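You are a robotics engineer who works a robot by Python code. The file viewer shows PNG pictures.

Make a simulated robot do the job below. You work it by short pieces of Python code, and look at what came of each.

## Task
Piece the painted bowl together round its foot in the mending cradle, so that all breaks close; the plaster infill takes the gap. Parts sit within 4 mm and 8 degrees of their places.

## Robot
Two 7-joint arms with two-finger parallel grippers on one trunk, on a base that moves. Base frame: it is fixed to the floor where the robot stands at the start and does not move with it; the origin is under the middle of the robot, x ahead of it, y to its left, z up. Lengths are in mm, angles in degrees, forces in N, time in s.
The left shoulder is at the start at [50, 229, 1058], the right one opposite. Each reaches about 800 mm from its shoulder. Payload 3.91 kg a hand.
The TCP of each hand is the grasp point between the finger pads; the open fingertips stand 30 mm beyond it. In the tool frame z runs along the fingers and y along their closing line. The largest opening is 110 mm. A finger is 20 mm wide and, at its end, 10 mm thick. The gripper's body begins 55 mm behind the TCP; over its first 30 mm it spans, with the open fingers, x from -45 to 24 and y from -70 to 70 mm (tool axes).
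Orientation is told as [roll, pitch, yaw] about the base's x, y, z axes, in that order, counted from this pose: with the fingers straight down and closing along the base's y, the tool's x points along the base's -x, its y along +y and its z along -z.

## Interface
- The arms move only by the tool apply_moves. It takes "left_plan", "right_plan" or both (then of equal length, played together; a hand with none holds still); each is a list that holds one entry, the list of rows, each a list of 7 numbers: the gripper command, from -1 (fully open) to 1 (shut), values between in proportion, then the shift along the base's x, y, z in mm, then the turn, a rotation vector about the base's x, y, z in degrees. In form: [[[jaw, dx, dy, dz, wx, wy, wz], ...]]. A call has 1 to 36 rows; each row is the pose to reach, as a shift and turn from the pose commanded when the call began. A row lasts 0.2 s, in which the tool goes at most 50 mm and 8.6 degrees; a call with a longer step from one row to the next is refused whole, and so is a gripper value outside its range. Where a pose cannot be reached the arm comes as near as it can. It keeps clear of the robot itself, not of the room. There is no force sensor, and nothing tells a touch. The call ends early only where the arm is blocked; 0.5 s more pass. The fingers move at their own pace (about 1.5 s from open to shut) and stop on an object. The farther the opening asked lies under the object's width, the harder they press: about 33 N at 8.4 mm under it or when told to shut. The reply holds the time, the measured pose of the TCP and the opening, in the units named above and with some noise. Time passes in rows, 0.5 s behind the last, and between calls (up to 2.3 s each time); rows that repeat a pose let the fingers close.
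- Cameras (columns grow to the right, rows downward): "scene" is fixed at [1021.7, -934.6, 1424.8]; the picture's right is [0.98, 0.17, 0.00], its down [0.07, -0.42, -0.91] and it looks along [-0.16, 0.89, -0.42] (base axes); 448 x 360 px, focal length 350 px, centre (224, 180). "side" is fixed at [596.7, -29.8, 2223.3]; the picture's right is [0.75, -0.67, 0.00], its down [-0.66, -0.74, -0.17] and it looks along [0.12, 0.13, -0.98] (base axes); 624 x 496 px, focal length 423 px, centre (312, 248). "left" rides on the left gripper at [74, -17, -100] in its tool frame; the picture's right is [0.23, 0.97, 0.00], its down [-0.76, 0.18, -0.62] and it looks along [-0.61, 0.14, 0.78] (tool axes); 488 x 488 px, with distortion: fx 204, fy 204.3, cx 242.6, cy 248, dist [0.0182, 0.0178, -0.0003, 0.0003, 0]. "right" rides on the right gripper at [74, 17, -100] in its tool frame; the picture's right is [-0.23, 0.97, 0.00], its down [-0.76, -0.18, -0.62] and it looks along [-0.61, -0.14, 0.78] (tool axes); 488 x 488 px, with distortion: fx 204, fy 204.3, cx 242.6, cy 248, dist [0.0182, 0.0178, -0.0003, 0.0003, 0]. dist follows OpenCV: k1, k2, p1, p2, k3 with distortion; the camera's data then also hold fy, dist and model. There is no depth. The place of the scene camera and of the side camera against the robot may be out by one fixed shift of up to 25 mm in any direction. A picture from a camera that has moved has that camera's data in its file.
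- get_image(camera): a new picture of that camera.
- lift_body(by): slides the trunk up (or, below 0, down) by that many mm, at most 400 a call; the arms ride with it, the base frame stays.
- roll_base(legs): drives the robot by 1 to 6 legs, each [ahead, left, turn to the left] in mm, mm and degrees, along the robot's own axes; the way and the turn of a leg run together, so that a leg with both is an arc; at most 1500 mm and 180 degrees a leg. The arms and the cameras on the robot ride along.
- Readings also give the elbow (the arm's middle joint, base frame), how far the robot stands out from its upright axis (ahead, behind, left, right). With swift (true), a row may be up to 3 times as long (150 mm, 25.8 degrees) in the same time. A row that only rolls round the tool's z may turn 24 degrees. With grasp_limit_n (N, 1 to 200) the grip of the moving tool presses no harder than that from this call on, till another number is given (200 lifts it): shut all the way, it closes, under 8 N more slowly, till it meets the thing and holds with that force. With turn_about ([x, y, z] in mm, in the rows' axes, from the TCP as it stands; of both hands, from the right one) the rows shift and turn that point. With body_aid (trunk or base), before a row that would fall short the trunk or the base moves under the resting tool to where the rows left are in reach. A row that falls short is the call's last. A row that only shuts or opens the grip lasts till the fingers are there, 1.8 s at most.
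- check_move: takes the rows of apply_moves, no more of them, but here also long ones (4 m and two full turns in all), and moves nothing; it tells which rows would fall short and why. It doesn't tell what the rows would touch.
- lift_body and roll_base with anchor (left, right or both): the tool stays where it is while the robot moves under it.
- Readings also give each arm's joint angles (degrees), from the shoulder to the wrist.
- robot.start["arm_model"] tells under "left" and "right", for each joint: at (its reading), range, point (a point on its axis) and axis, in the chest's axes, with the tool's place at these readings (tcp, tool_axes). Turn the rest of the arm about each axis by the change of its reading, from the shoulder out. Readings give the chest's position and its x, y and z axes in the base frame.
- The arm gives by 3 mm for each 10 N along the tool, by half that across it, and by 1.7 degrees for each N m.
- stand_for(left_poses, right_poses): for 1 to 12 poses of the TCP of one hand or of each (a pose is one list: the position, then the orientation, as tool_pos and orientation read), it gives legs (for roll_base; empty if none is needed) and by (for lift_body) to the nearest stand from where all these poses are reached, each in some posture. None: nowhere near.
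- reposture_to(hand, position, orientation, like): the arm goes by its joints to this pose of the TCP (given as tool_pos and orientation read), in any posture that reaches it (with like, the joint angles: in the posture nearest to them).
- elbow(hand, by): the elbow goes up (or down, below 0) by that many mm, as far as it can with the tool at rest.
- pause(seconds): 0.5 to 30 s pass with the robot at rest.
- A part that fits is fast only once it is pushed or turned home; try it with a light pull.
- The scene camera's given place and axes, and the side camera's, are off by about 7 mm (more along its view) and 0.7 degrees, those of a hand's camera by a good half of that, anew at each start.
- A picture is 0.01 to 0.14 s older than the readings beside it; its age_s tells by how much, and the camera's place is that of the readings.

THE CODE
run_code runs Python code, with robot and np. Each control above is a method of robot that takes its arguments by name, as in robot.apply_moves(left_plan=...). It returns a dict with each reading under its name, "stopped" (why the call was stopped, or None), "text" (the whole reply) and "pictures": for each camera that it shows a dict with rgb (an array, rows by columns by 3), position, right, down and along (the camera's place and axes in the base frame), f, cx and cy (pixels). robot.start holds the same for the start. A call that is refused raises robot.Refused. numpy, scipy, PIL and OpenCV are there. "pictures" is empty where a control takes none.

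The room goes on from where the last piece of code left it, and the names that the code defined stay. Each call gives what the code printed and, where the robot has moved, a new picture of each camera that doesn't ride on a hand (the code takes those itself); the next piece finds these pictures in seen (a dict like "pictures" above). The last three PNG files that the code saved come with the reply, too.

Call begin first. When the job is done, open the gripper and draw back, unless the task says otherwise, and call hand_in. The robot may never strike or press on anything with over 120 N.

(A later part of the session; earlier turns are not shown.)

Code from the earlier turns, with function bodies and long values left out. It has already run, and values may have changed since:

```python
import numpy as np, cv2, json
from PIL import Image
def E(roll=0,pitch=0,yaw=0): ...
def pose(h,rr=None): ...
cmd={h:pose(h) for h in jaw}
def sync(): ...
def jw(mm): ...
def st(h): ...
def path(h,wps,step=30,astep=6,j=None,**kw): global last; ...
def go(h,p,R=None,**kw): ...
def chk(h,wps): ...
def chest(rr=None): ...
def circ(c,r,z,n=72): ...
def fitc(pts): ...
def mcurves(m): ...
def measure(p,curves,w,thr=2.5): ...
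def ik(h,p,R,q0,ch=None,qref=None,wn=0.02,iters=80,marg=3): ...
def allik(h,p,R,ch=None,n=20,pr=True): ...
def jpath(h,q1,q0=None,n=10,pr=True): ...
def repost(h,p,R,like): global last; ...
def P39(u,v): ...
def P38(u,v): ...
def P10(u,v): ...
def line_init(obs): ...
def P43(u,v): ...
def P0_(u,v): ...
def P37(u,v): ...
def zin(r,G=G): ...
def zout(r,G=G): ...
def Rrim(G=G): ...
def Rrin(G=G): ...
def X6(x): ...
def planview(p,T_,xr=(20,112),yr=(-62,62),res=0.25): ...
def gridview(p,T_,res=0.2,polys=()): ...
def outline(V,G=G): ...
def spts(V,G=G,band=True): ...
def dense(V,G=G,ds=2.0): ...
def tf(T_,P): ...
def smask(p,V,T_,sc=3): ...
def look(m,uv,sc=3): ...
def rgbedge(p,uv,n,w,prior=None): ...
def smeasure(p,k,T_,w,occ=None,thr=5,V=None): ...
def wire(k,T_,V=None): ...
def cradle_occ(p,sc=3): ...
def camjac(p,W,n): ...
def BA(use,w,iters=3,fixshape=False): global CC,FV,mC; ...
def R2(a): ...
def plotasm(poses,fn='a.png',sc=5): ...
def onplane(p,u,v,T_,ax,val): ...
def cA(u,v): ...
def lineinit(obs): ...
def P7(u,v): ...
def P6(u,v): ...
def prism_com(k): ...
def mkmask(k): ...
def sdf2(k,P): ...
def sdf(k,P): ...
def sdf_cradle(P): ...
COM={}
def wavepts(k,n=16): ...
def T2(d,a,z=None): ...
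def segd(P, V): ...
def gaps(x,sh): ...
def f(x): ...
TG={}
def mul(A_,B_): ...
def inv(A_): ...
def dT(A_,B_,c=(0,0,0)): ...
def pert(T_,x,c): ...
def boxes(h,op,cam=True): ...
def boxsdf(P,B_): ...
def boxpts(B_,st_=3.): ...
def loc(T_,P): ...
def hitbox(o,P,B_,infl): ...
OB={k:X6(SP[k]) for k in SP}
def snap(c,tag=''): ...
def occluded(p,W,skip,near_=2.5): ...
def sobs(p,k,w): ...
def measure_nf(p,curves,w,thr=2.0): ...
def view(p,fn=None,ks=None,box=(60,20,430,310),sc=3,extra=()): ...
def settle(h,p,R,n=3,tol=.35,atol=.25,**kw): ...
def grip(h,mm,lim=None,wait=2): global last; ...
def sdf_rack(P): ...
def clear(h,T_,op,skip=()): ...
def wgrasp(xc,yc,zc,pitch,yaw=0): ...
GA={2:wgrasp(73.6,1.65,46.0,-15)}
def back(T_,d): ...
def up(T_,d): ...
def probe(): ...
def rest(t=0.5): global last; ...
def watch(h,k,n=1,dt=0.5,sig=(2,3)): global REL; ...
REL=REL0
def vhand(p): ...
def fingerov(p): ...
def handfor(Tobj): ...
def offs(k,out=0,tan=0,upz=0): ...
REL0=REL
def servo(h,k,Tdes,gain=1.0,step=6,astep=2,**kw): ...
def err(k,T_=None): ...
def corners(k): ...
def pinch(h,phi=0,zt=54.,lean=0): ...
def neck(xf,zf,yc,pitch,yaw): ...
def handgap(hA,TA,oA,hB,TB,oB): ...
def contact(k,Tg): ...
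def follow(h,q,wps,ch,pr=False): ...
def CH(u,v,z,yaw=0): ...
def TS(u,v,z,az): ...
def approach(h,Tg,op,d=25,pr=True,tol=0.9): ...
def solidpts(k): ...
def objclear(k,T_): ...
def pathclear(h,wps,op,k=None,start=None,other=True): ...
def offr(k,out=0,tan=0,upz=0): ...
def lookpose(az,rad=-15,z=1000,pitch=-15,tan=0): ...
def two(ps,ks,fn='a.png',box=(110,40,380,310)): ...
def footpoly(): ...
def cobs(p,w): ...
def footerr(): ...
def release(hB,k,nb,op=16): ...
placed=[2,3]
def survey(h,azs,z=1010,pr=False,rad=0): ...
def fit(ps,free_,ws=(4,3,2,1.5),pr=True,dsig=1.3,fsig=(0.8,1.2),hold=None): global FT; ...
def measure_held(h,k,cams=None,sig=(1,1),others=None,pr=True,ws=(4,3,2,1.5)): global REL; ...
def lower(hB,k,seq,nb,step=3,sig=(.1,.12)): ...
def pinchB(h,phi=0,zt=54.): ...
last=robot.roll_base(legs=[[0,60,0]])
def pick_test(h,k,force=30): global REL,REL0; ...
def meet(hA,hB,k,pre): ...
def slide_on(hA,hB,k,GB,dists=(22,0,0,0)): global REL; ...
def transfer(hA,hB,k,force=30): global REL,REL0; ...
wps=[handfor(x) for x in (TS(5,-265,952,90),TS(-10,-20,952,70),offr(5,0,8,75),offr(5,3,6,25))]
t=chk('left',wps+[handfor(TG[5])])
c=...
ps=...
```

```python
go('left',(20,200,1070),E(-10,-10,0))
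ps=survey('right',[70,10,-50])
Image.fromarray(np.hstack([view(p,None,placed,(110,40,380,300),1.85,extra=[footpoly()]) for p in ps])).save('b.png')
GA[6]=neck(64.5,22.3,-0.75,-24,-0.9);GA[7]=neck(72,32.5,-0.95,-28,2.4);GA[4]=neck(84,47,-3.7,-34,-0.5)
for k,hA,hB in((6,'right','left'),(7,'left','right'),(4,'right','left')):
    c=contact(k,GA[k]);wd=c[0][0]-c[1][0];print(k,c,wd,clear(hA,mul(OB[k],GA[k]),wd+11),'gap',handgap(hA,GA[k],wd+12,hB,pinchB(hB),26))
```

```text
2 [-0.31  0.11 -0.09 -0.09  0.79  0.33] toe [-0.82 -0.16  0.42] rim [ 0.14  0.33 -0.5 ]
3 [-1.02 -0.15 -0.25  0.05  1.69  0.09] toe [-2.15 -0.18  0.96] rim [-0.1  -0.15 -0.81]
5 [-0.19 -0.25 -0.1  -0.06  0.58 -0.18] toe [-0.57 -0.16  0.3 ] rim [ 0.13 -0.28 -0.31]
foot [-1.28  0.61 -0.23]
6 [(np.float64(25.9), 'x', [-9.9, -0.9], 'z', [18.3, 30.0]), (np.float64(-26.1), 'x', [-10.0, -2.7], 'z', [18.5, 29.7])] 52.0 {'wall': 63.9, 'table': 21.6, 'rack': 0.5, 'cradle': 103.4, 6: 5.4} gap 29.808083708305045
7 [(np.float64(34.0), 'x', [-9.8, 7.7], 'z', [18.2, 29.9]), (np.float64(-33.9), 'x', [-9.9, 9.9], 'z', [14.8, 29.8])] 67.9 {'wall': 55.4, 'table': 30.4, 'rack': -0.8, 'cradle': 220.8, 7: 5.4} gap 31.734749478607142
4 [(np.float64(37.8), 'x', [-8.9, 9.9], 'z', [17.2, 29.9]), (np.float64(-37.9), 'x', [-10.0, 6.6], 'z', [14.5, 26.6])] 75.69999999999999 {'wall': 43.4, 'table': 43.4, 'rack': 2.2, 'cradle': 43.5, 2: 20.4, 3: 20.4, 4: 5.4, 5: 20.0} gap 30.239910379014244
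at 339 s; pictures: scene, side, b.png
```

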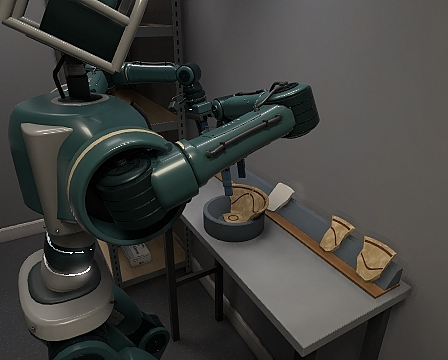

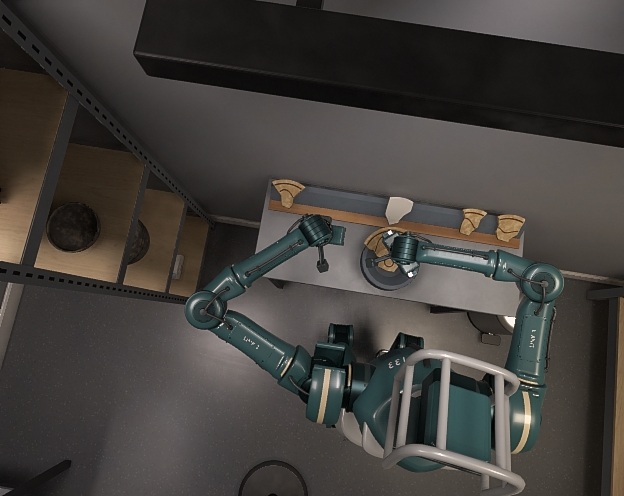

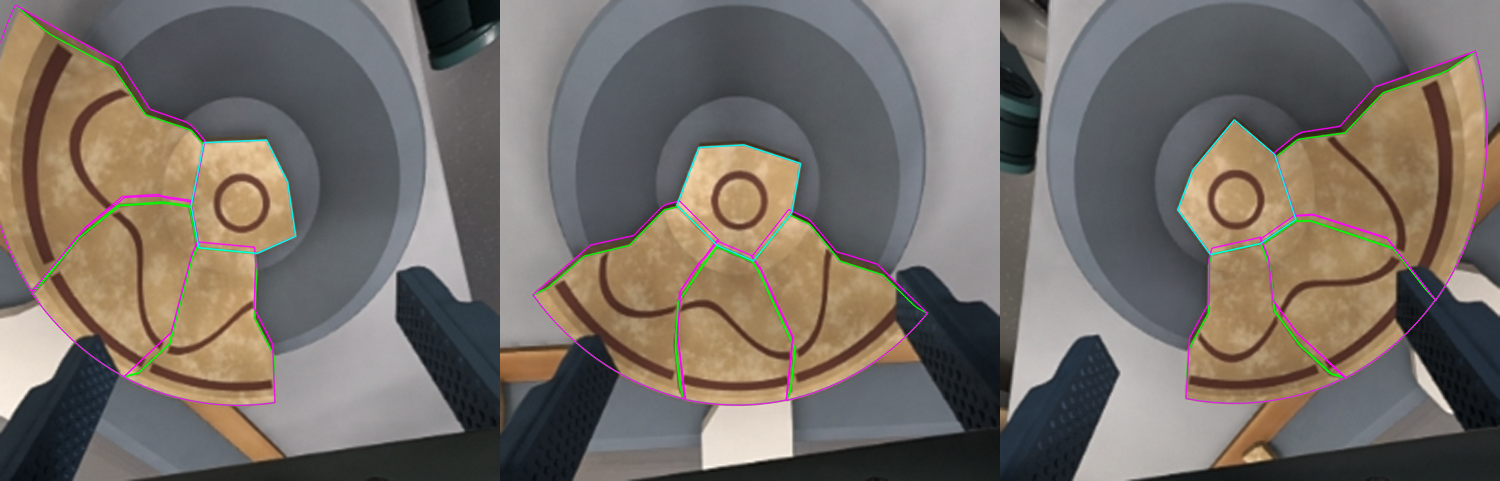

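```python
def approach(h,Tg,op,d=25,pr=True,tol=0.9):
    if abs(last[h+'_opening']-op)>1: grip(h,op)
    go(h,*back(Tg,d));rest()
    for it,dd in enumerate((d,6,0,0,0)):
        p=snap(h);fit([p],{},ws=(4,2,1.5),pr=False,fsig=(.05,.05));Tv=vhand(p);e=dT(Tv,back(Tg,dd))
        if pr:print('hand err',dd,e)
        if dd==0 and (np.abs(e[:3]).max()<tol or it==4): break
        nxt=back(Tg,6 if it==0 else 0);D=mul(nxt,inv(Tv));Tn=mul(D,cmd[h])
        if dd==0: Tn=(cmd[h][0]+0.7*(Tn[0]-cmd[h][0]),cmd[h][1])
        go(h,*Tn,step=7 if it==0 else 3);rest()
    return p
k=6;GB=pinchB('left',0);HO=TS(5,-275,872,90);Tg=mul(OB[k],GA[k]);w1=[back(Tg,130),back(Tg,60)];c=pathclear('right',w1,64);print(c,chk('right',w1+[Tg]))
path('right',w1,j=jw(64));p=approach('right',Tg,64);view(p,'b.png',[k],extra=fingerov(p))
e=dT(vhand(p),Tg)
if np.abs(e[:3]).max()<1.3:
    pick_test('right',6)
    wps=[handfor(x) for x in (TS(80,-246,876,0),TS(20,-255,874,20),HO)]
    print(pathclear('right',wps,52,6),chk('right',wps))
```

```text
{'wall': 88.0, 'table': 76.5, 'rack': 53.1, 'cradle': 72.0, 'hand': 65.2} every row is in reach
hand err 25 [-1.43 -1.22  0.9   0.12  0.14 -0.02]
hand err 6 [ 0.38 -0.38 -0.7  -0.36 -0.09  0.14]
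hand err 0 [ 0.34  0.29  0.71  0.05  0.28 -0.03]
closed on 50.7
closed open 50.7 in-hand [-0.1   0.69 -0.03  0.15  0.4   0.05] vs rack [-0.31  0.67 -0.15  0.09  0.43  0.08]
lifted open 50.7 in-hand [-0.05  0.75 -0.    0.15  0.57  0.05] vs rack [-3.07  1.2   3.53  0.13  0.64  0.2 ]
shaken open 50.7 in-hand [-0.08  0.72 -0.03  0.17  0.67 -0.  ] vs rack [-5.73  1.68  6.18  0.05  0.61  0.14]
{'wall': 77.4, 'table': 32.6, 'rack': 18.0, 'cradle': 90.6, 'o_wall': 39.6, 'o_table': 19.7, 'o_rack': 12.0, 'o_cradle': 70.1, 'hand': 363.0} every row is in reach
at 351 s; pictures: scene, side, b.png, a.png
```

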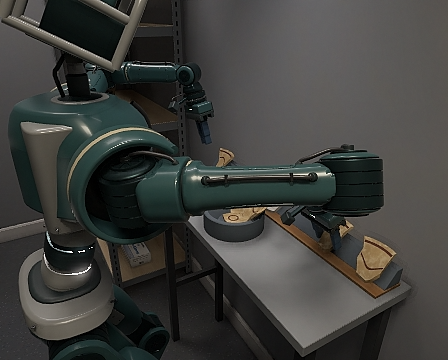

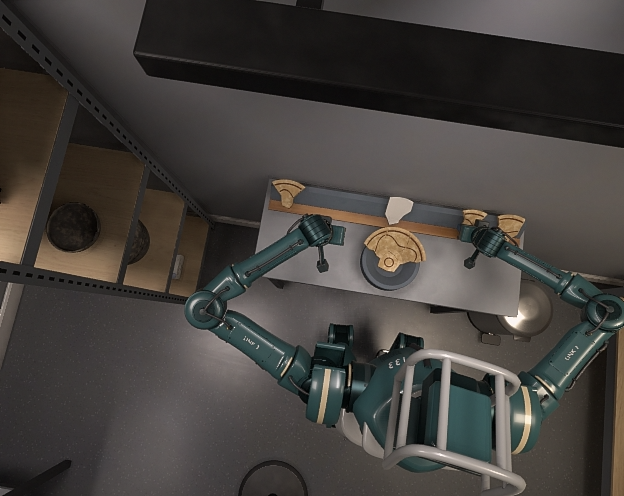

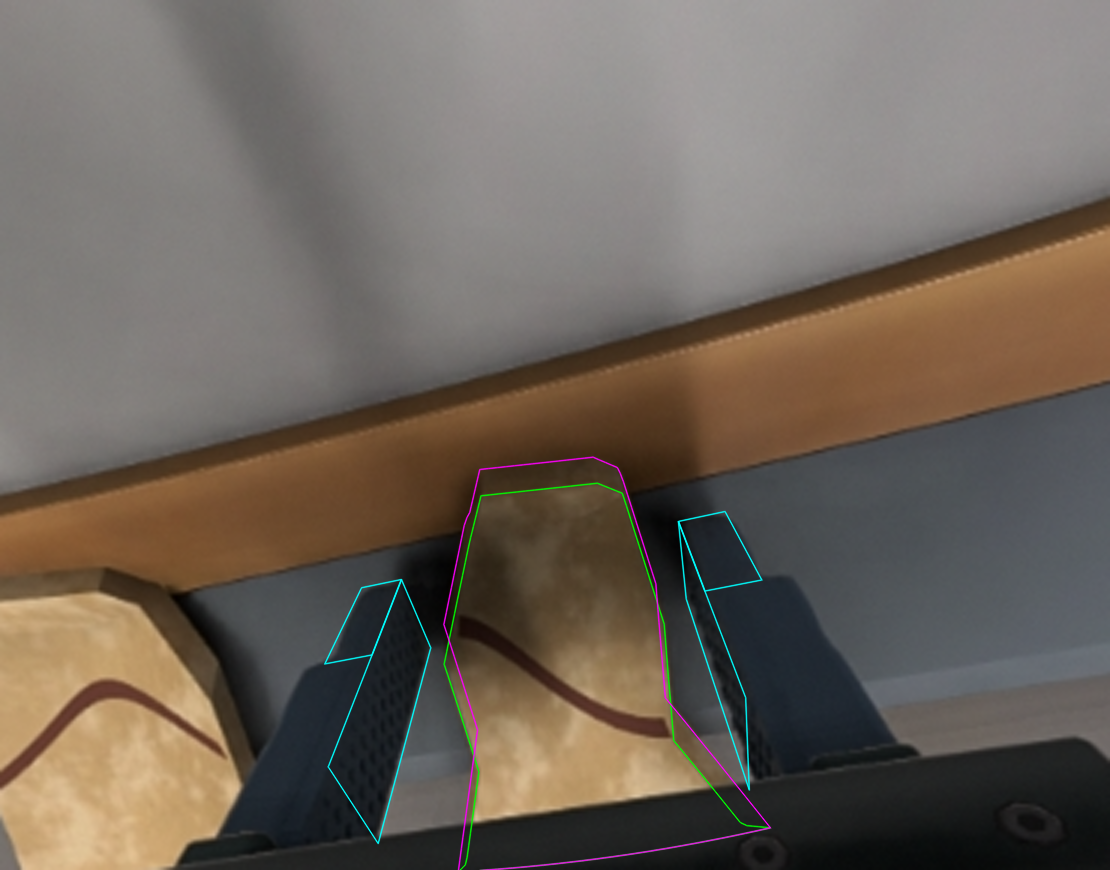

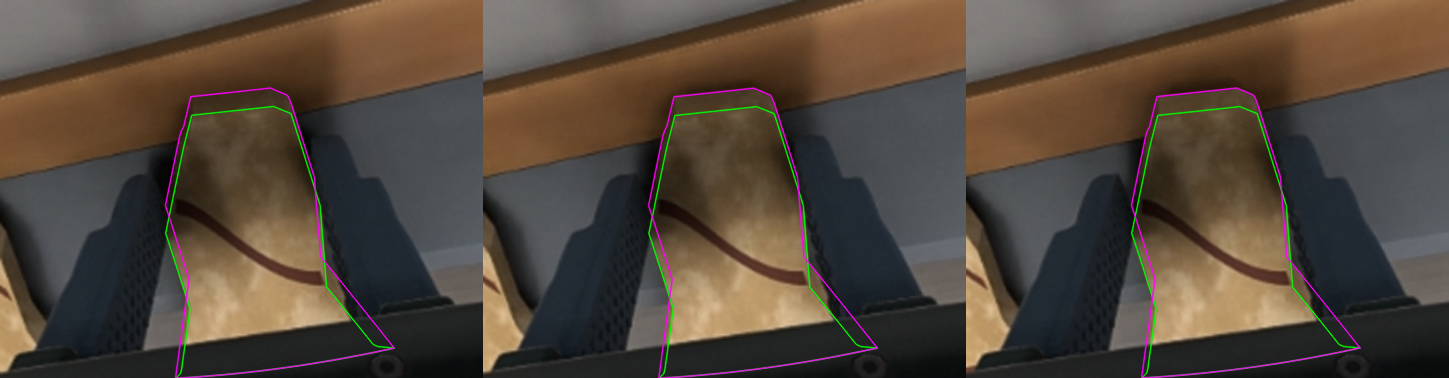

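```python
path('right',wps,step=10,astep=3);ps=measure_held('right',6,pr=False,sig=(.5,.6));print(last['right_opening'],dT(REL,REL0,COM[6]));st('right')
if last['right_opening']>45:
    ps=meet('right','left',6,[(np.array([5,20,1060.]),E(-30,0,0))])
    if ps is not None and abs(dT(vhand(ps[1]),mul(OB[6],GB))[1])<1.3:
        view(ps[1],'b.png',[6],sc=2);ps=transfer('right','left',6)
```

```text
50.7 [-0.03  0.75 -0.06  0.15  0.7  -0.  ]
right p [   5.85 -231.87  915.7 ] eul [ -0.3 -24.3  89.3] open 50.7 q [97.4, 56.6, -117.0, 114.3, 101.1, -49.4, -39.8] elb [-161.33 -537.8  1197.  ] stopped None
{'wall': 174.8, 'table': 99.0, 'rack': 102.7, 'cradle': 42.8, 'hand': 37.7, 6: 17.2, 3: 23.7} every row is in reach
rel [-0.08  0.7  -0.01 -0.02 -0.49 -0.04]
22 B err [ 0.27 -0.21 -0.04  0.07 -0.33  0.38] A open 50.7
0 B err [-0.25 -0.26 -0.68 -0.16  0.08  0.12] A open 50.7
left p [   5.68 -171.86  950.8 ] eul [-36.4  -0.1   0. ] open 25.5 q [94.7, 12.9, -109.4, 98.3, 98.1, -35.1, 80.3] elb [ -42.51  223.09 1201.  ] stopped None
B closed on 6.8 6.8 A 50.7
B 6.8
 fit {'r2': (41, 0.12), 'r3': (11, 0.62), 'r4': (58, 0.11), 'r6': (115, 0.11), 'r0': (24, 0.16), 'r8': (18, 0.11), 'l3': (40, 0.14), 'l6': (34, 0.19), 'l7': (80, 0.14), 'r1': (50, 0.27), 'r5': (51, 0.19)}
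  obj 6 moved [-0.6  -0.77 -1.1  -0.07 -0.53 -0.5 ] sd [0.23 0.17 0.19 0.24 0.14 0.32]
  obj 8 moved [ 0.02 -0.   -0.   -0.    0.    0.  ] sd [0.09 0.1  0.03 0.05 0.05 0.1 ]
  ds right [-0.49  0.3   1.57 -0.11 -0.08 -0.01]
  ds left [ 0.21  0.01  1.47 -0.14  0.04 -0.12]
  ds right [-0.74  0.01  0.81  0.05 -0.03 -0.02]
B 6.8 grasp err [-0.28  0.46 -0.27  0.7   0.05  0.01]
at 376 s; pictures: scene, side, b.png, a.png
```

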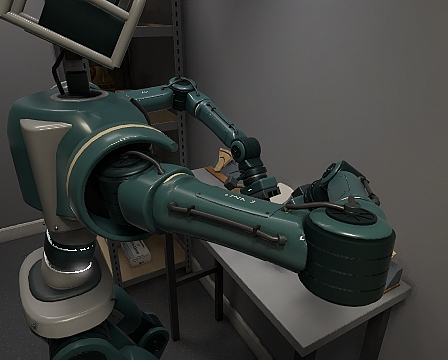

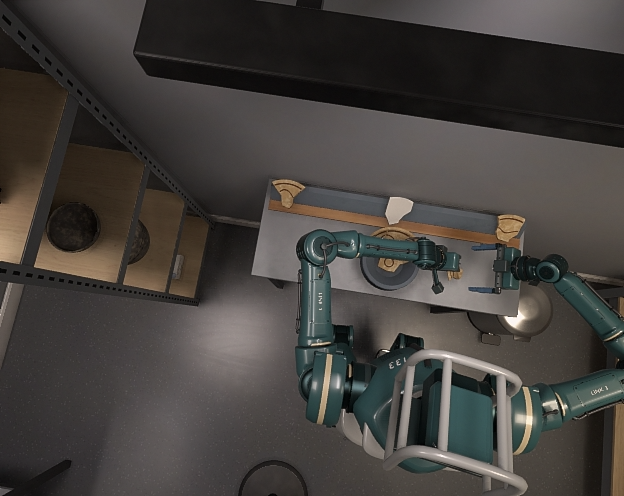

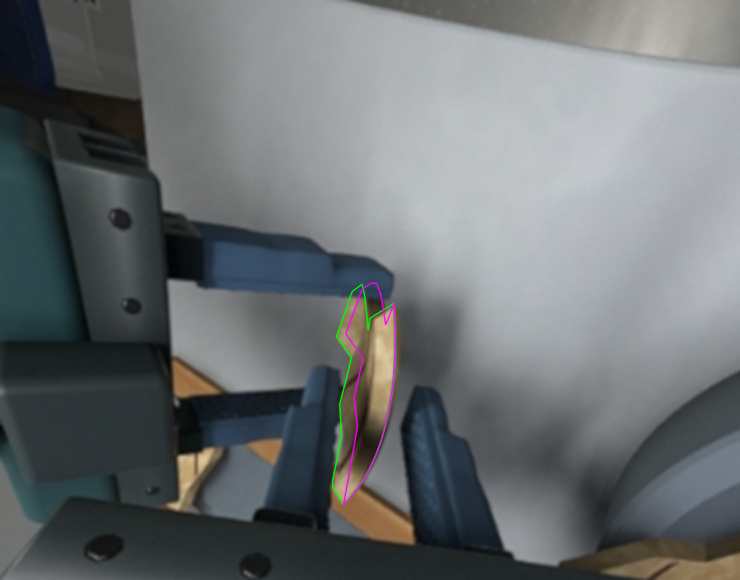

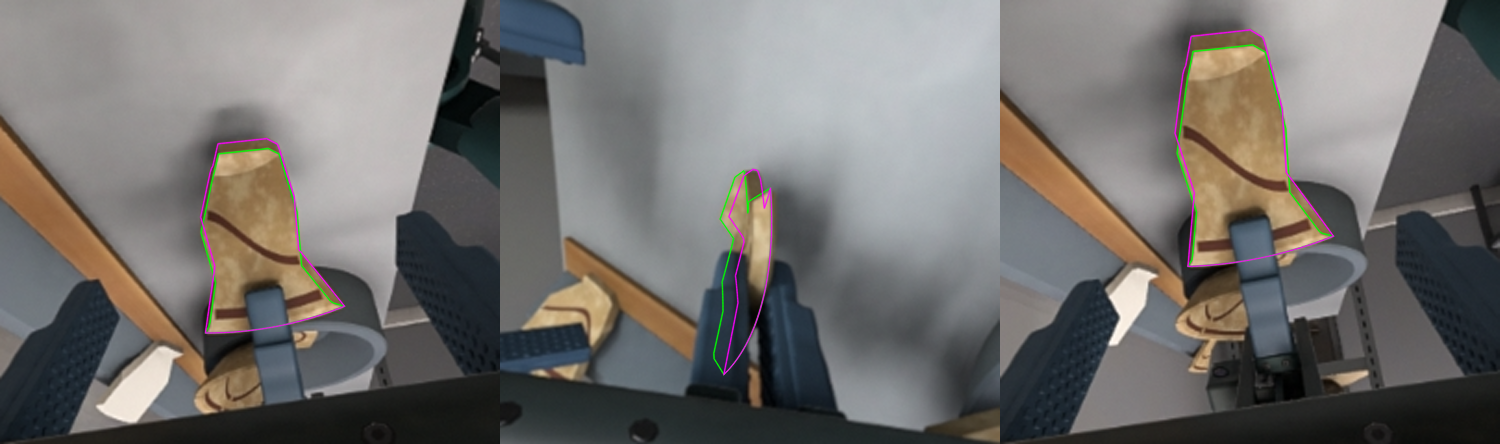

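```python
def carry(hB,k,first,sgn,lookaz,pre,nb,hz=25):
    hA='left' if hB=='right' else 'right'
    wps=[handfor(x) for x in first+[offr(k,0,8*sgn,80),offr(k,3,6*sgn,hz)]]
    c=pathclear(hB,wps,8,k);t=chk(hB,wps+[handfor(TG[k])]);print(c,t)
    if min(c.values())<3 or 'every' not in t: print('!! not moving');return None
    if not path(hB,wps,step=15,astep=3): return None
    st(hB);OB[k]=mul(pose(hB),REL)
    w2=pre+[lookpose(lookaz,-10,990,-15,-10 if hA=='right' else 10)];c=pathclear(hA,w2,110);t=chk(hA,w2);print(c,t)
    if min(c.values())<10 or 'every' not in t: print('!! look pose');return None
    path(hA,w2,step=25);st(hA)
    ps=measure_held(hB,k,[hA,hB],sig=(.2,.3),others={j:(.3,.4) for j in nb},pr=False);print(err(k),dT(REL,REL0,COM[k]));two(ps,[k]);return ps
go('right',cmd['right'][0]+[0,-40,50])
ps=carry('left',6,[TS(5,-265,955,90)],1,80,[(np.array([-10,-130,1050.]),E(0,-15,80))],[5])
if ps is not None:
    ps=lower('left',6,[(4.5,3,11),(2.4,1.8,5)],[5]);two(ps,[6])
```

```text
{'wall': 179.6, 'table': 78.7, 'rack': 101.9, 'cradle': 29.1, 'o_wall': 187.2, 'o_table': 32.2, 'o_rack': 81.6, 'o_cradle': 12.9, 'hand': 88.9, 'o_3': 14.0, 'o_5': 6.1, 5: 22.4} every row is in reach
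left p [ -7.85  95.5  966.  ] eul [-38.4   0.2   6.5] open 6.8 q [93.9, 64.7, -108.0, 120.2, 108.5, -44.4, 49.7] elb [-201.21  442.94 1187.5 ] stopped None
{'wall': 145.0, 'table': 107.4, 'rack': 99.7, 'cradle': 51.2, 'hand': 65.8} every row is in reach
right p [ 14.35 -20.64 989.  ] eul [  0.2 -14.9  80. ] open 109.9 q [106.4, 14.9, -110.8, 101.8, 102.4, -56.3, 2.3] elb [ -53.94 -350.15 1265.8 ] stopped None
[ 2.04  6.82 23.58  0.19 -0.04  5.01] [ 0.18  0.18  0.03 -0.07 -0.18 -0.03]
(4.5, 3, 11) err [ 4.45  2.23 12.4   0.23 -0.11  0.19] rel [ 0.19  0.19  0.07 -0.07 -0.16 -0.03] foot [-1.3   0.64 -0.14]
      {5: [-0.14, -0.23, -0.01, 0.09, 0.46, -0.19]} {'o_cradle': 3.51, 'o_5': 2.2}
(2.4, 1.8, 5) err [ 2.6   1.57  4.93 -0.2   0.08 -0.33] rel [ 0.2   0.19  0.07 -0.07 -0.2  -0.04] foot [-1.32  0.65 -0.09]
      {5: [-0.11, -0.23, -0.01, 0.07, 0.54, -0.22]} {'o_cradle': 0.4, 'o_5': 1.68}
at 390 s; pictures: scene, side, a.png
```

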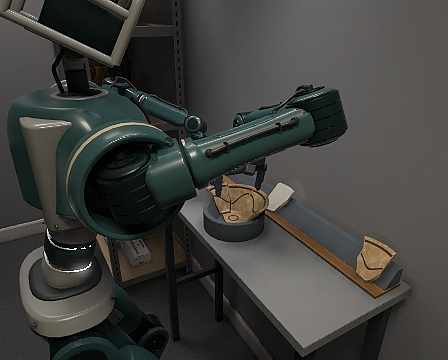

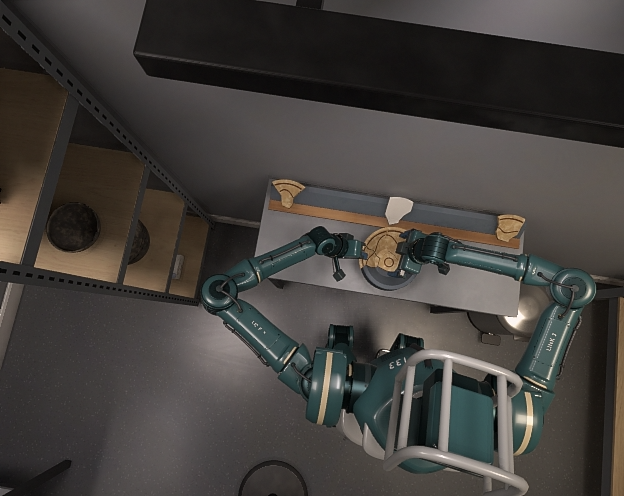

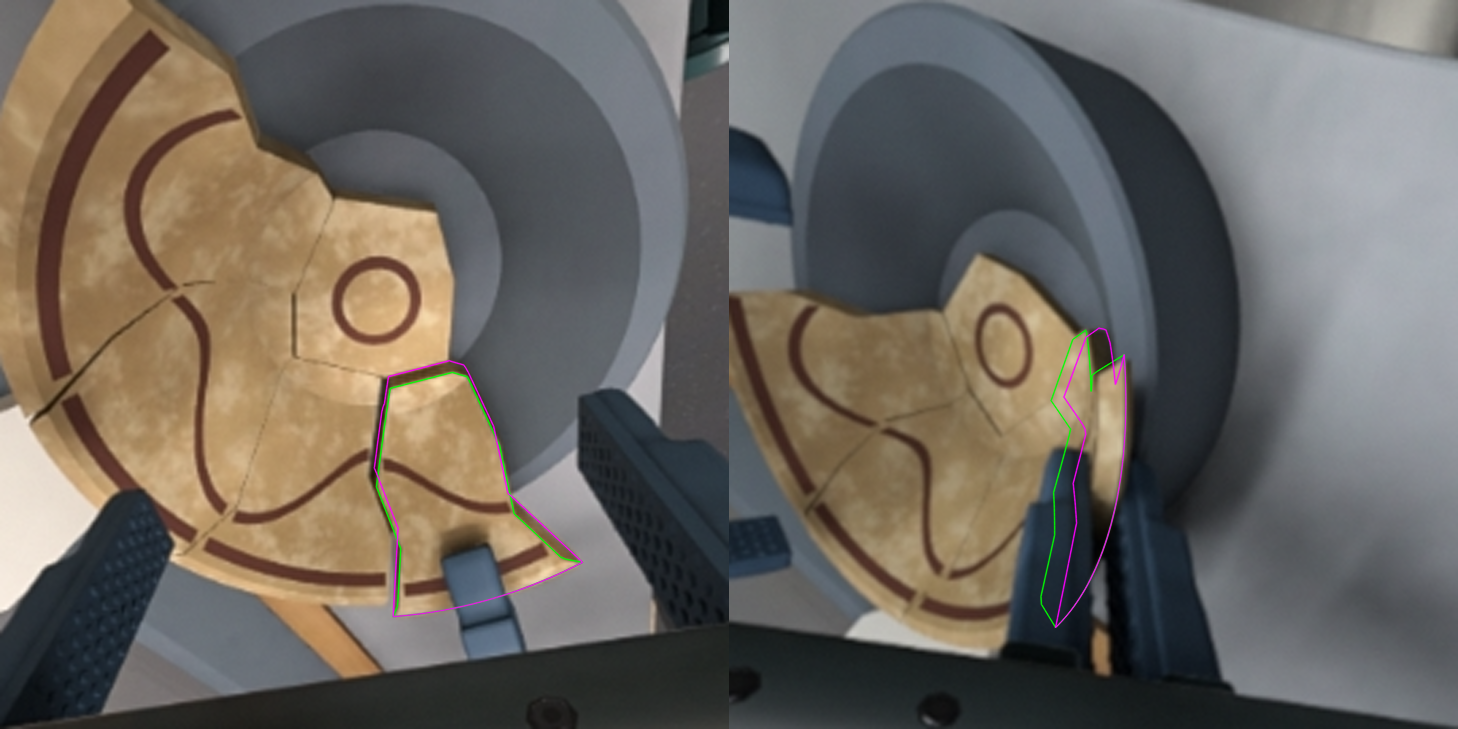

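```python
ps=lower('left',6,[(0.6,-0.2,1.6)],[5,2,3],step=2)
for it in range(2):
    e=err(6)
    if -1.0<e[1]<-0.2 and e[2]<1.3 and e[0]<0.5: break
    ps=lower('left',6,[(0.1,-0.5,0.6)],[5,2,3],step=1)
two(ps,[])
```

```text
(0.6, -0.2, 1.6) err [ 0.73 -0.61  1.97 -0.16  0.1  -0.34] rel [ 0.22  0.19  0.07 -0.08 -0.21 -0.05] foot [-1.3   0.63 -0.12]
      {5: [-0.14, -0.37, 0.01, 0.09, 0.55, -0.39], 2: [-0.37, 0.2, 0.09, -0.24, 0.34, 0.13], 3: [-0.91, -0.13, -0.27, 0.1, 1.48, 0.08]} {'o_cradle': 0.6, 'o_5': -0.28}
(0.1, -0.5, 0.6) err [-0.02 -0.3   0.77  0.22 -0.21  0.17] rel [ 0.23  0.18  0.07 -0.07 -0.23 -0.07] foot [-1.69  0.32 -0.03]
      {5: [-0.14, -0.38, -0.04, 0.08, 0.64, -0.44], 2: [-0.41, 0.13, 0.17, -0.25, 0.21, 0.09], 3: [-0.91, -0.13, -0.26, 0.1, 1.49, 0.1]} {'o_cradle': 0.12, 'o_5': 0.14}
at 392 s; pictures: scene, side, a.png
```

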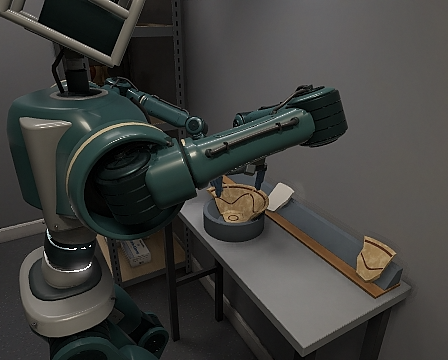

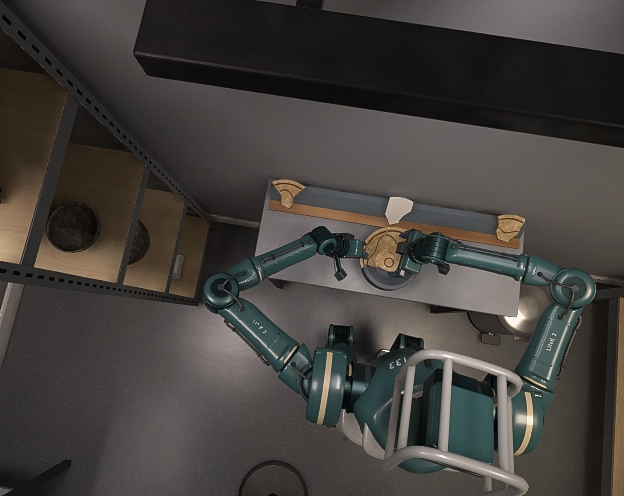

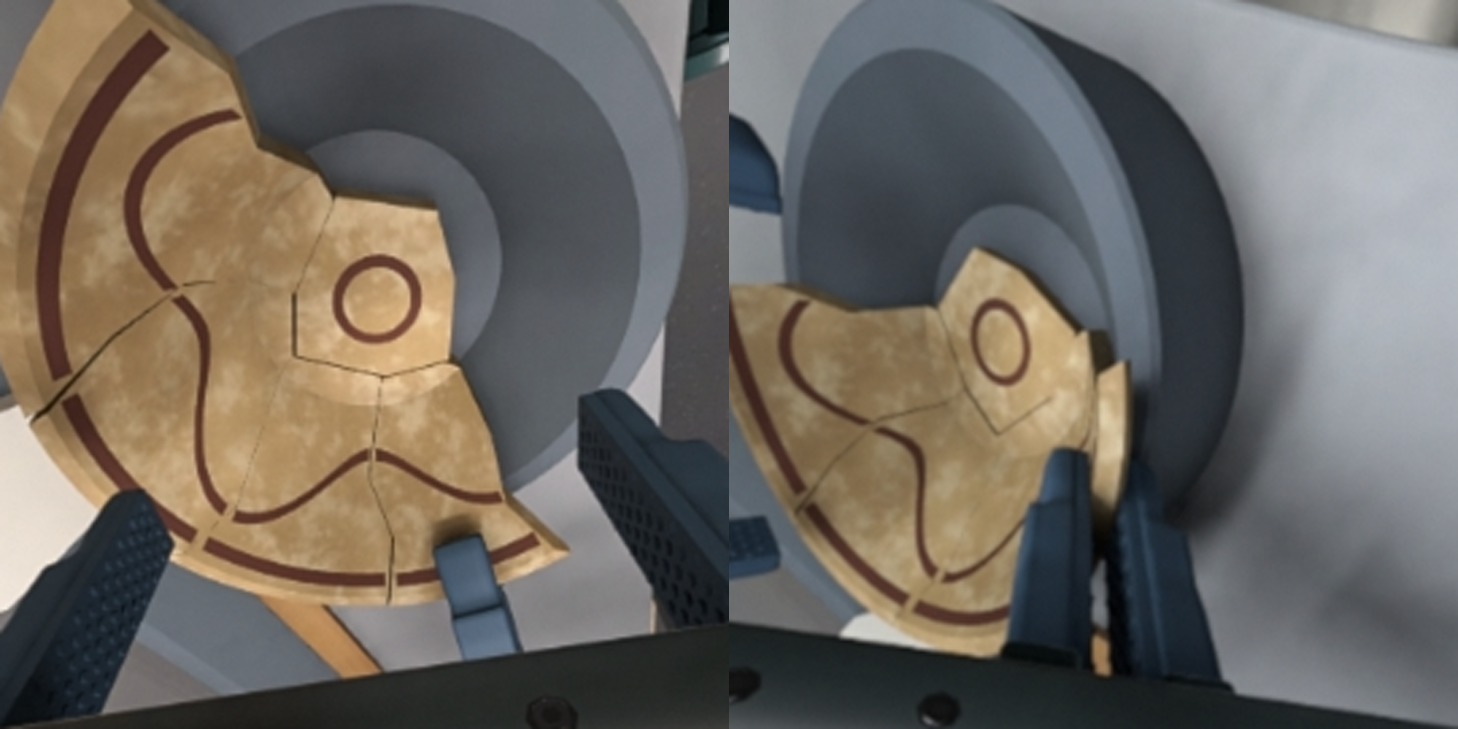

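```python
ps=release('left',6,[5,2,3]);placed.append(6)
go('left',(20,200,1070),E(-10,-10,0))
ps=survey('right',[85,20,-50])
Image.fromarray(np.hstack([view(p,None,[],(100,30,390,300),1.72) for p in ps])).save('b.png')
k=7;GA[7]=neck(71.5,33.2,-0.95,-28,2.4);GB=pinchB('right',0);Tg=mul(OB[7],GA[7]);HO=TS(5,-190,868,-90)
print(contact(7,GA[7]),clear('left',Tg,80),clear('left',mul(HO,GA[7]),80),clear('right',mul(HO,GB),26),clear('right',mul(TG[7],GB),16))
for ch in (CH(-400,-250,1176),CH(-400,-320,1176),CH(-430,-320,1130),CH(-450,-380,1130),CH(-480,-300,1130)):
    a=follow('left',np.array(last['left_joint angles']),[back(Tg,100),Tg,mul(TS(20,-330,872,-15),GA[k]),mul(HO,GA[k]),lookpose(-100,-10,990,-15)],ch)
    b=follow('right',np.array([99,69,-79,114,104,-89,47.]),[back(mul(HO,GB),90),mul(HO,GB),mul(up(HO,80),GB),mul(up(TG[k],80),GB),mul(TG[k],GB),back(mul(TG[k],GB),60)],ch)
    print(ch[0],a,b)
```

```text
open 15.7
6 [-0.64 -0.73  0.46  0.06 -0.08 -0.49]
5 [-0.34 -0.3  -0.02  0.07  0.7  -0.44]
2 [-0.42  0.14  0.06 -0.27  0.28  0.08]
3 [-0.93 -0.17 -0.33  0.06  1.51  0.06]
foot [-1.85  0.18  0.01]
2 [-0.34  0.13 -0.12 -0.23  0.7   0.26] toe [-0.78 -0.18  0.34] rim [ 0.06  0.4  -0.49]
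3 [-1.   -0.19 -0.33 -0.13  1.7  -0.06] toe [-2.14 -0.24  0.9 ] rim [-0.05 -0.14 -0.92]
5 [-0.18 -0.28 -0.23  0.14  0.9  -0.26] toe [-0.77 -0.    0.39] rim [ 0.31 -0.46 -0.58]
6 [-0.26 -0.78 -0.01 -0.01  0.61 -0.48] toe [-0.61 -0.48  0.38] rim [ 0.11 -0.97 -0.27]
foot [-1.83  0.19 -0.18]
[(np.float64(34.0), 'x', [-9.9, 6.8], 'z', [19.0, 29.9]), (np.float64(-33.9), 'x', [-9.7, 9.8], 'z', [15.9, 30.0])] {'wall': 55.8, 'table': 31.1, 'rack': -0.0, 'cradle': 220.7, 7: 5.9} {'wall': 170.3, 'table': 40.8, 'rack': 58.7, 'cradle': 49.1, 3: 19.4} {'wall': 180.0, 'table': 56.4, 'rack': 96.0, 'cradle': 157.0} {'wall': 225.2, 'table': 57.9, 'rack': 125.6, 'cradle': 4.7, 3: 23.0}
[-400. -250. 1176.] (13, np.int64(2), 105, array([ 83.98,  65.62, -83.24, 112.55, 100.24, -83.17, -53.74])) (26, np.int64(4), 50, array([ 68.85,  14.24, -77.99, 117.78,  54.9 , -72.77, 122.05]))
[-400. -320. 1176.] (26, np.int64(4), 105, array([ 82.56,  73.54, -81.72, 107.96, 102.04, -85.58, -66.07])) (19, np.int64(2), 50, array([ 70.05,   1.32, -79.72, 105.87,  52.66, -72.59, 123.48]))
[-430. -320. 1130.] (23, np.int64(6), 105, array([ 88.76,  68.21, -80.59, 100.32, 104.91, -92.36, -66.56])) (19, np.int64(2), 50, array([ 81.79,   2.18, -80.42, 101.13,  64.48, -68.13, 121.97]))
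[-450. -380. 1130.] (19, np.int64(6), 105, array([ 88.15,  68.95, -79.75,  89.09, 104.03, -95.65, -78.14])) (8, np.int64(2), 50, array([ 84.39,  -8.45, -82.39,  85.1 ,  67.03, -64.06, 117.82]))
[-480. -300. 1130.] (15, np.int64(2), 105, array([ 88.78,  58.27, -80.45,  88.98, 103.23, -93.02, -67.98])) (22, np.int64(2), 50, array([ 82.68,   5.86, -80.14,  95.12,  69.88, -64.56, 112.36]))
at 406 s; pictures: scene, side, b.png
```

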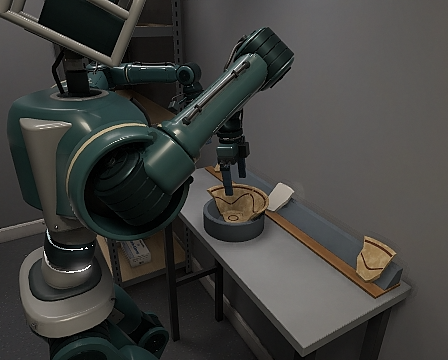

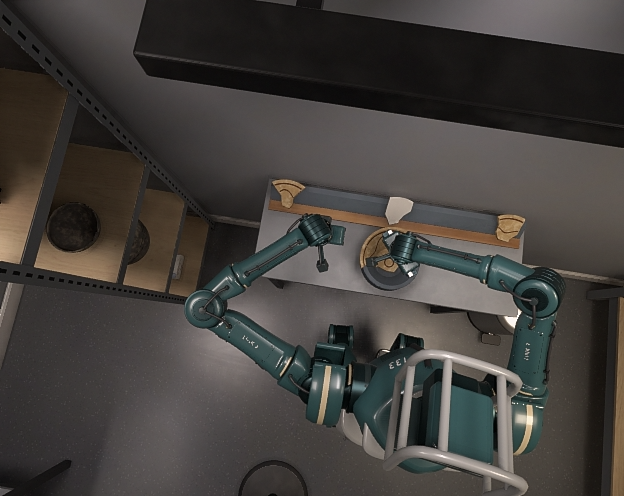

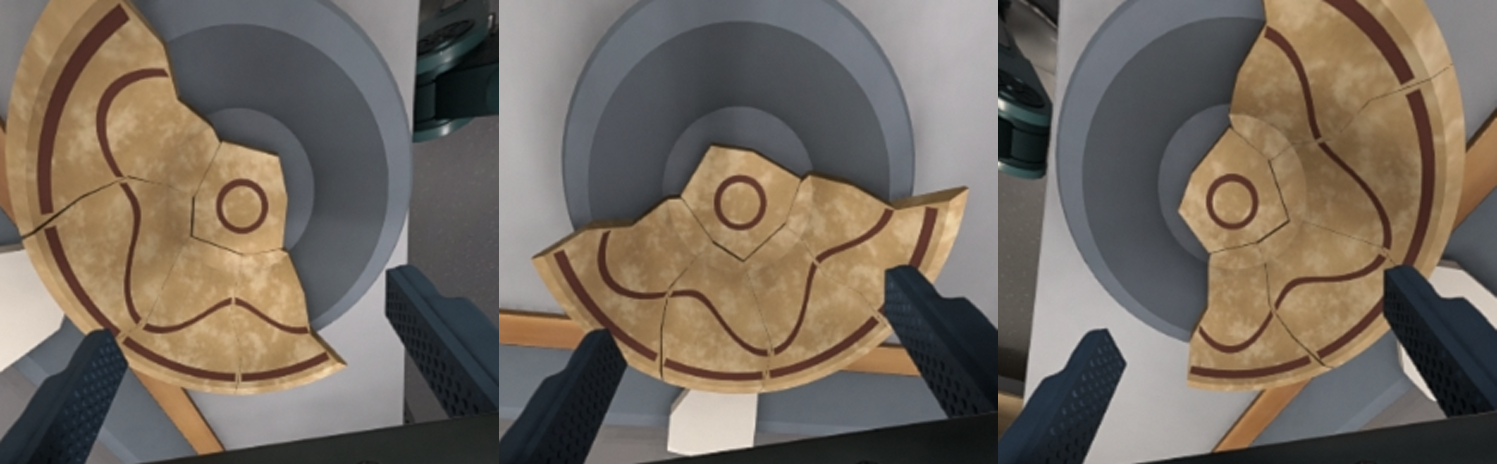

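```python
go('right',(0,-200,1060),E(10,-10,0));go('right',(0,-330,1060),E(20,-10,0))
last=robot.roll_base(legs=[[-15,-220,0]]);sync();print(chest()[0],last['stopped']);st('right');st('left')
go('right',(-60,-640,1080),E(20,-10,0));st('right')
k=7;Tg=mul(OB[k],GA[k]);w1=[back(Tg,130),back(Tg,60)];c=pathclear('left',w1,80);t=chk('left',w1+[Tg]);print(c,t)
if min(c.values())>15 and 'every' in t:
    path('left',w1,j=jw(80));p=approach('left',Tg,80);view(p,'b.png',[k],extra=fingerov(p));st('left')
    if np.abs(dT(vhand(p),Tg)[:3]).max()<1.3:
        pick_test('left',7)
        wps=[handfor(x) for x in (TS(80,-364,876,0),TS(15,-320,874,-25),TS(5,-230,870,-80),HO)]
        print(pathclear('left',wps,68,7),chk('left',wps))
```

```text
[-411.4  -279.44 1188.1 ] None
right p [ -13.56 -551.14 1060.3 ] eul [19.9 -9.9  0.4] open 109.9 q [127.8, 75.4, -122.6, 120.1, 108.8, -68.9, 38.5] elb [-278.73 -803.64 1236.6 ] stopped None
left p [   7.02  -19.78 1070.  ] eul [-9.9 -9.6  0.2] open 15.7 q [113.1, 66.9, -103.9, 117.5, 100.4, -78.7, 48.8] elb [-233.59  228.84 1237.5 ] stopped None
right p [ -59.29 -641.35 1081.4 ] eul [ 20.1 -10.2  -0.2] open 109.9 q [132.0, 94.6, -116.2, 119.6, 108.6, -87.1, 26.5] elb [-355.63 -818.78 1175.3 ] stopped None
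{'wall': 83.9, 'table': 84.1, 'rack': 54.5, 'cradle': 102.4, 'hand': 155.4} every row is in reach
hand err 25 [-0.69 -0.37 -0.74  0.01 -0.19  0.08]
hand err 6 [-0.13 -0.18  0.2   0.09 -0.33  0.09]
hand err 0 [-0.75 -0.14  0.58  0.05  0.31 -0.07]
left p [ 149.86 -367.82  914.  ] eul [ -0.2 -27.6   2.4] open 80.2 q [90.2, -8.2, -112.6, 62.9, 71.8, -63.6, 82.9] elb [ -61.31 -112.1  1181.1 ] stopped None
closed on 66.8
closed open 66.8 in-hand [-0.3  -0.63  0.01 -0.04  0.38 -0.25] vs rack [-2.   -1.33  0.93 -0.    0.41 -0.31]
lifted open 66.8 in-hand [-0.26 -0.64 -0.   -0.1   0.4  -0.4 ] vs rack [-4.13 -0.35  3.71 -0.08  0.62 -0.49]
shaken open 66.8 in-hand [-0.33 -0.62  0.04 -0.13  0.54 -0.49] vs rack [-8.44 -1.88  5.39 -0.15  0.64 -0.62]
{'wall': 68.4, 'table': 40.4, 'rack': 16.7, 'cradle': 48.2, 'o_wall': 40.1, 'o_table': 17.0, 'o_rack': 11.2, 'o_cradle': 120.0, 'hand': 178.1, 3: 18.6} every row is in reach
at 426 s; pictures: scene, side, b.png, a.png
```

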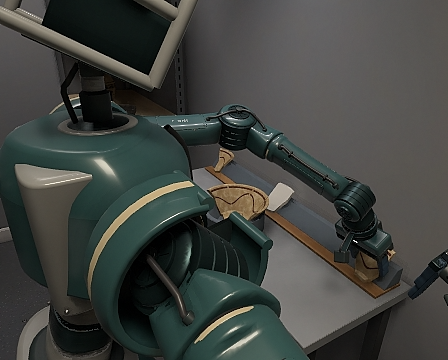

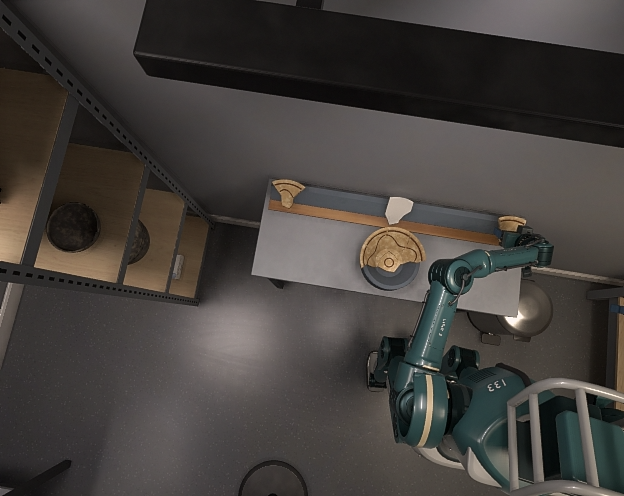

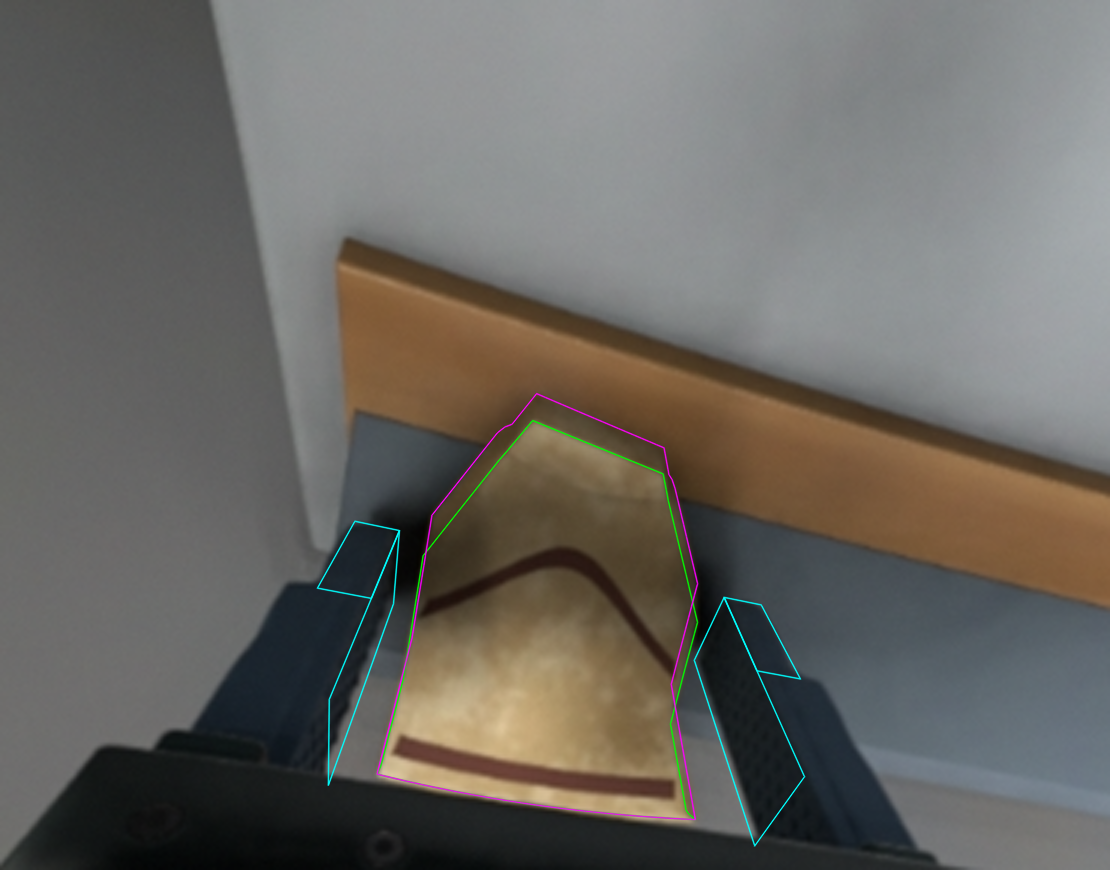

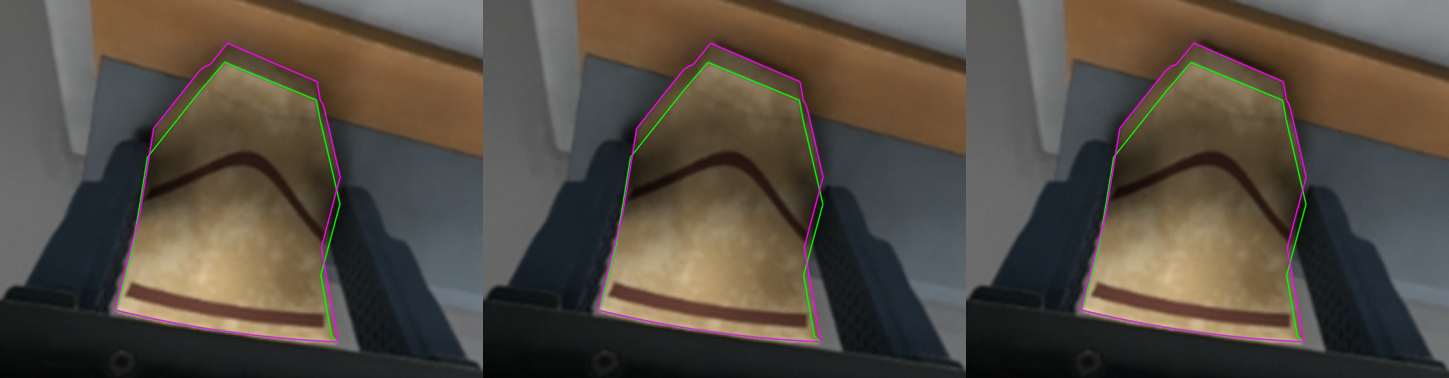

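```python
HO=TS(5,-215,868,-90);wps=[handfor(x) for x in (TS(80,-364,876,0),TS(15,-320,874,-25),TS(5,-240,870,-80),HO)]
print(pathclear('left',wps,68,7))
path('left',wps,step=10,astep=3);ps=measure_held('left',7,pr=False,sig=(.5,.6));print(last['left_opening'],dT(REL,REL0,COM[7]));st('left')
if last['left_opening']>60:
    ps=meet('left','right',7,[(np.array([0,-480,1060.]),E(30,0,0))])
    if ps is not None and abs(dT(vhand(ps[1]),mul(OB[7],GB))[1])<1.3:
        view(ps[1],'b.png',[7],sc=2);ps=transfer('left','right',7)
```

```text
{'wall': 68.4, 'table': 40.4, 'rack': 16.7, 'cradle': 48.2, 'o_wall': 40.1, 'o_table': 17.0, 'o_rack': 11.2, 'o_cradle': 144.9, 'hand': 178.1}
66.8 [-0.25 -0.59 -0.08 -0.25  0.39 -0.61]
left p [   2.93 -264.33  923.  ] eul [  0.5 -28.2 -87.2] open 66.8 q [99.4, 28.3, -119.5, 107.4, 98.6, -36.1, -15.8] elb [ -84.8    80.92 1221.9 ] stopped None
{'wall': 181.3, 'table': 97.3, 'rack': 102.4, 'cradle': 213.2, 'hand': 41.7, 7: 17.2} every row is in reach
rel [-0.24 -0.56 -0.01  0.35 -0.74  0.03]
22 B err [ 0.08  0.34 -0.28 -0.22 -0.22 -0.37] A open 66.8
0 B err [-0.66  0.24  0.61  0.19 -0.09 -0.55] A open 66.8
right p [   2.91 -319.39  948.8 ] eul [35.5 -0.7  0.2] open 26.6 q [105.7, 35.0, -125.2, 110.5, 115.7, -29.1, 54.3] elb [-104.21 -672.89 1247.1 ] stopped None
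B closed on 7.0 7.0 A 66.8
B 7.0
 fit {'l7': (126, 0.17), 'r1': (32, 0.26), 'r2': (52, 0.13), 'r3': (20, 0.64), 'r4': (104, 0.15), 'r5': (77, 0.08), 'r6': (33, 0.14), 'r7': (40, 0.25), 'r8': (36, 0.22)}
  obj 7 moved [ 1.13  2.39  0.92  0.54 -0.88  0.53] sd [0.41 0.45 0.52 0.22 0.14 0.28]
  obj 8 moved [ 0.03 -0.01 -0.   -0.   -0.   -0.  ] sd [0.09 0.1  0.03 0.05 0.05 0.1 ]
  ds left [-0.23 -0.25 -0.25  0.02 -0.03  0.05]
  ds right [ 0.71 -0.7   1.38  0.04 -0.04 -0.05]
  ds left [ 0.28  0.04 -0.32  0.01  0.05  0.02]
B 7.0 grasp err [-0.   -0.71 -1.08 -0.84 -0.11 -0.58]
at 451 s; pictures: scene, side, b.png, a.png
```

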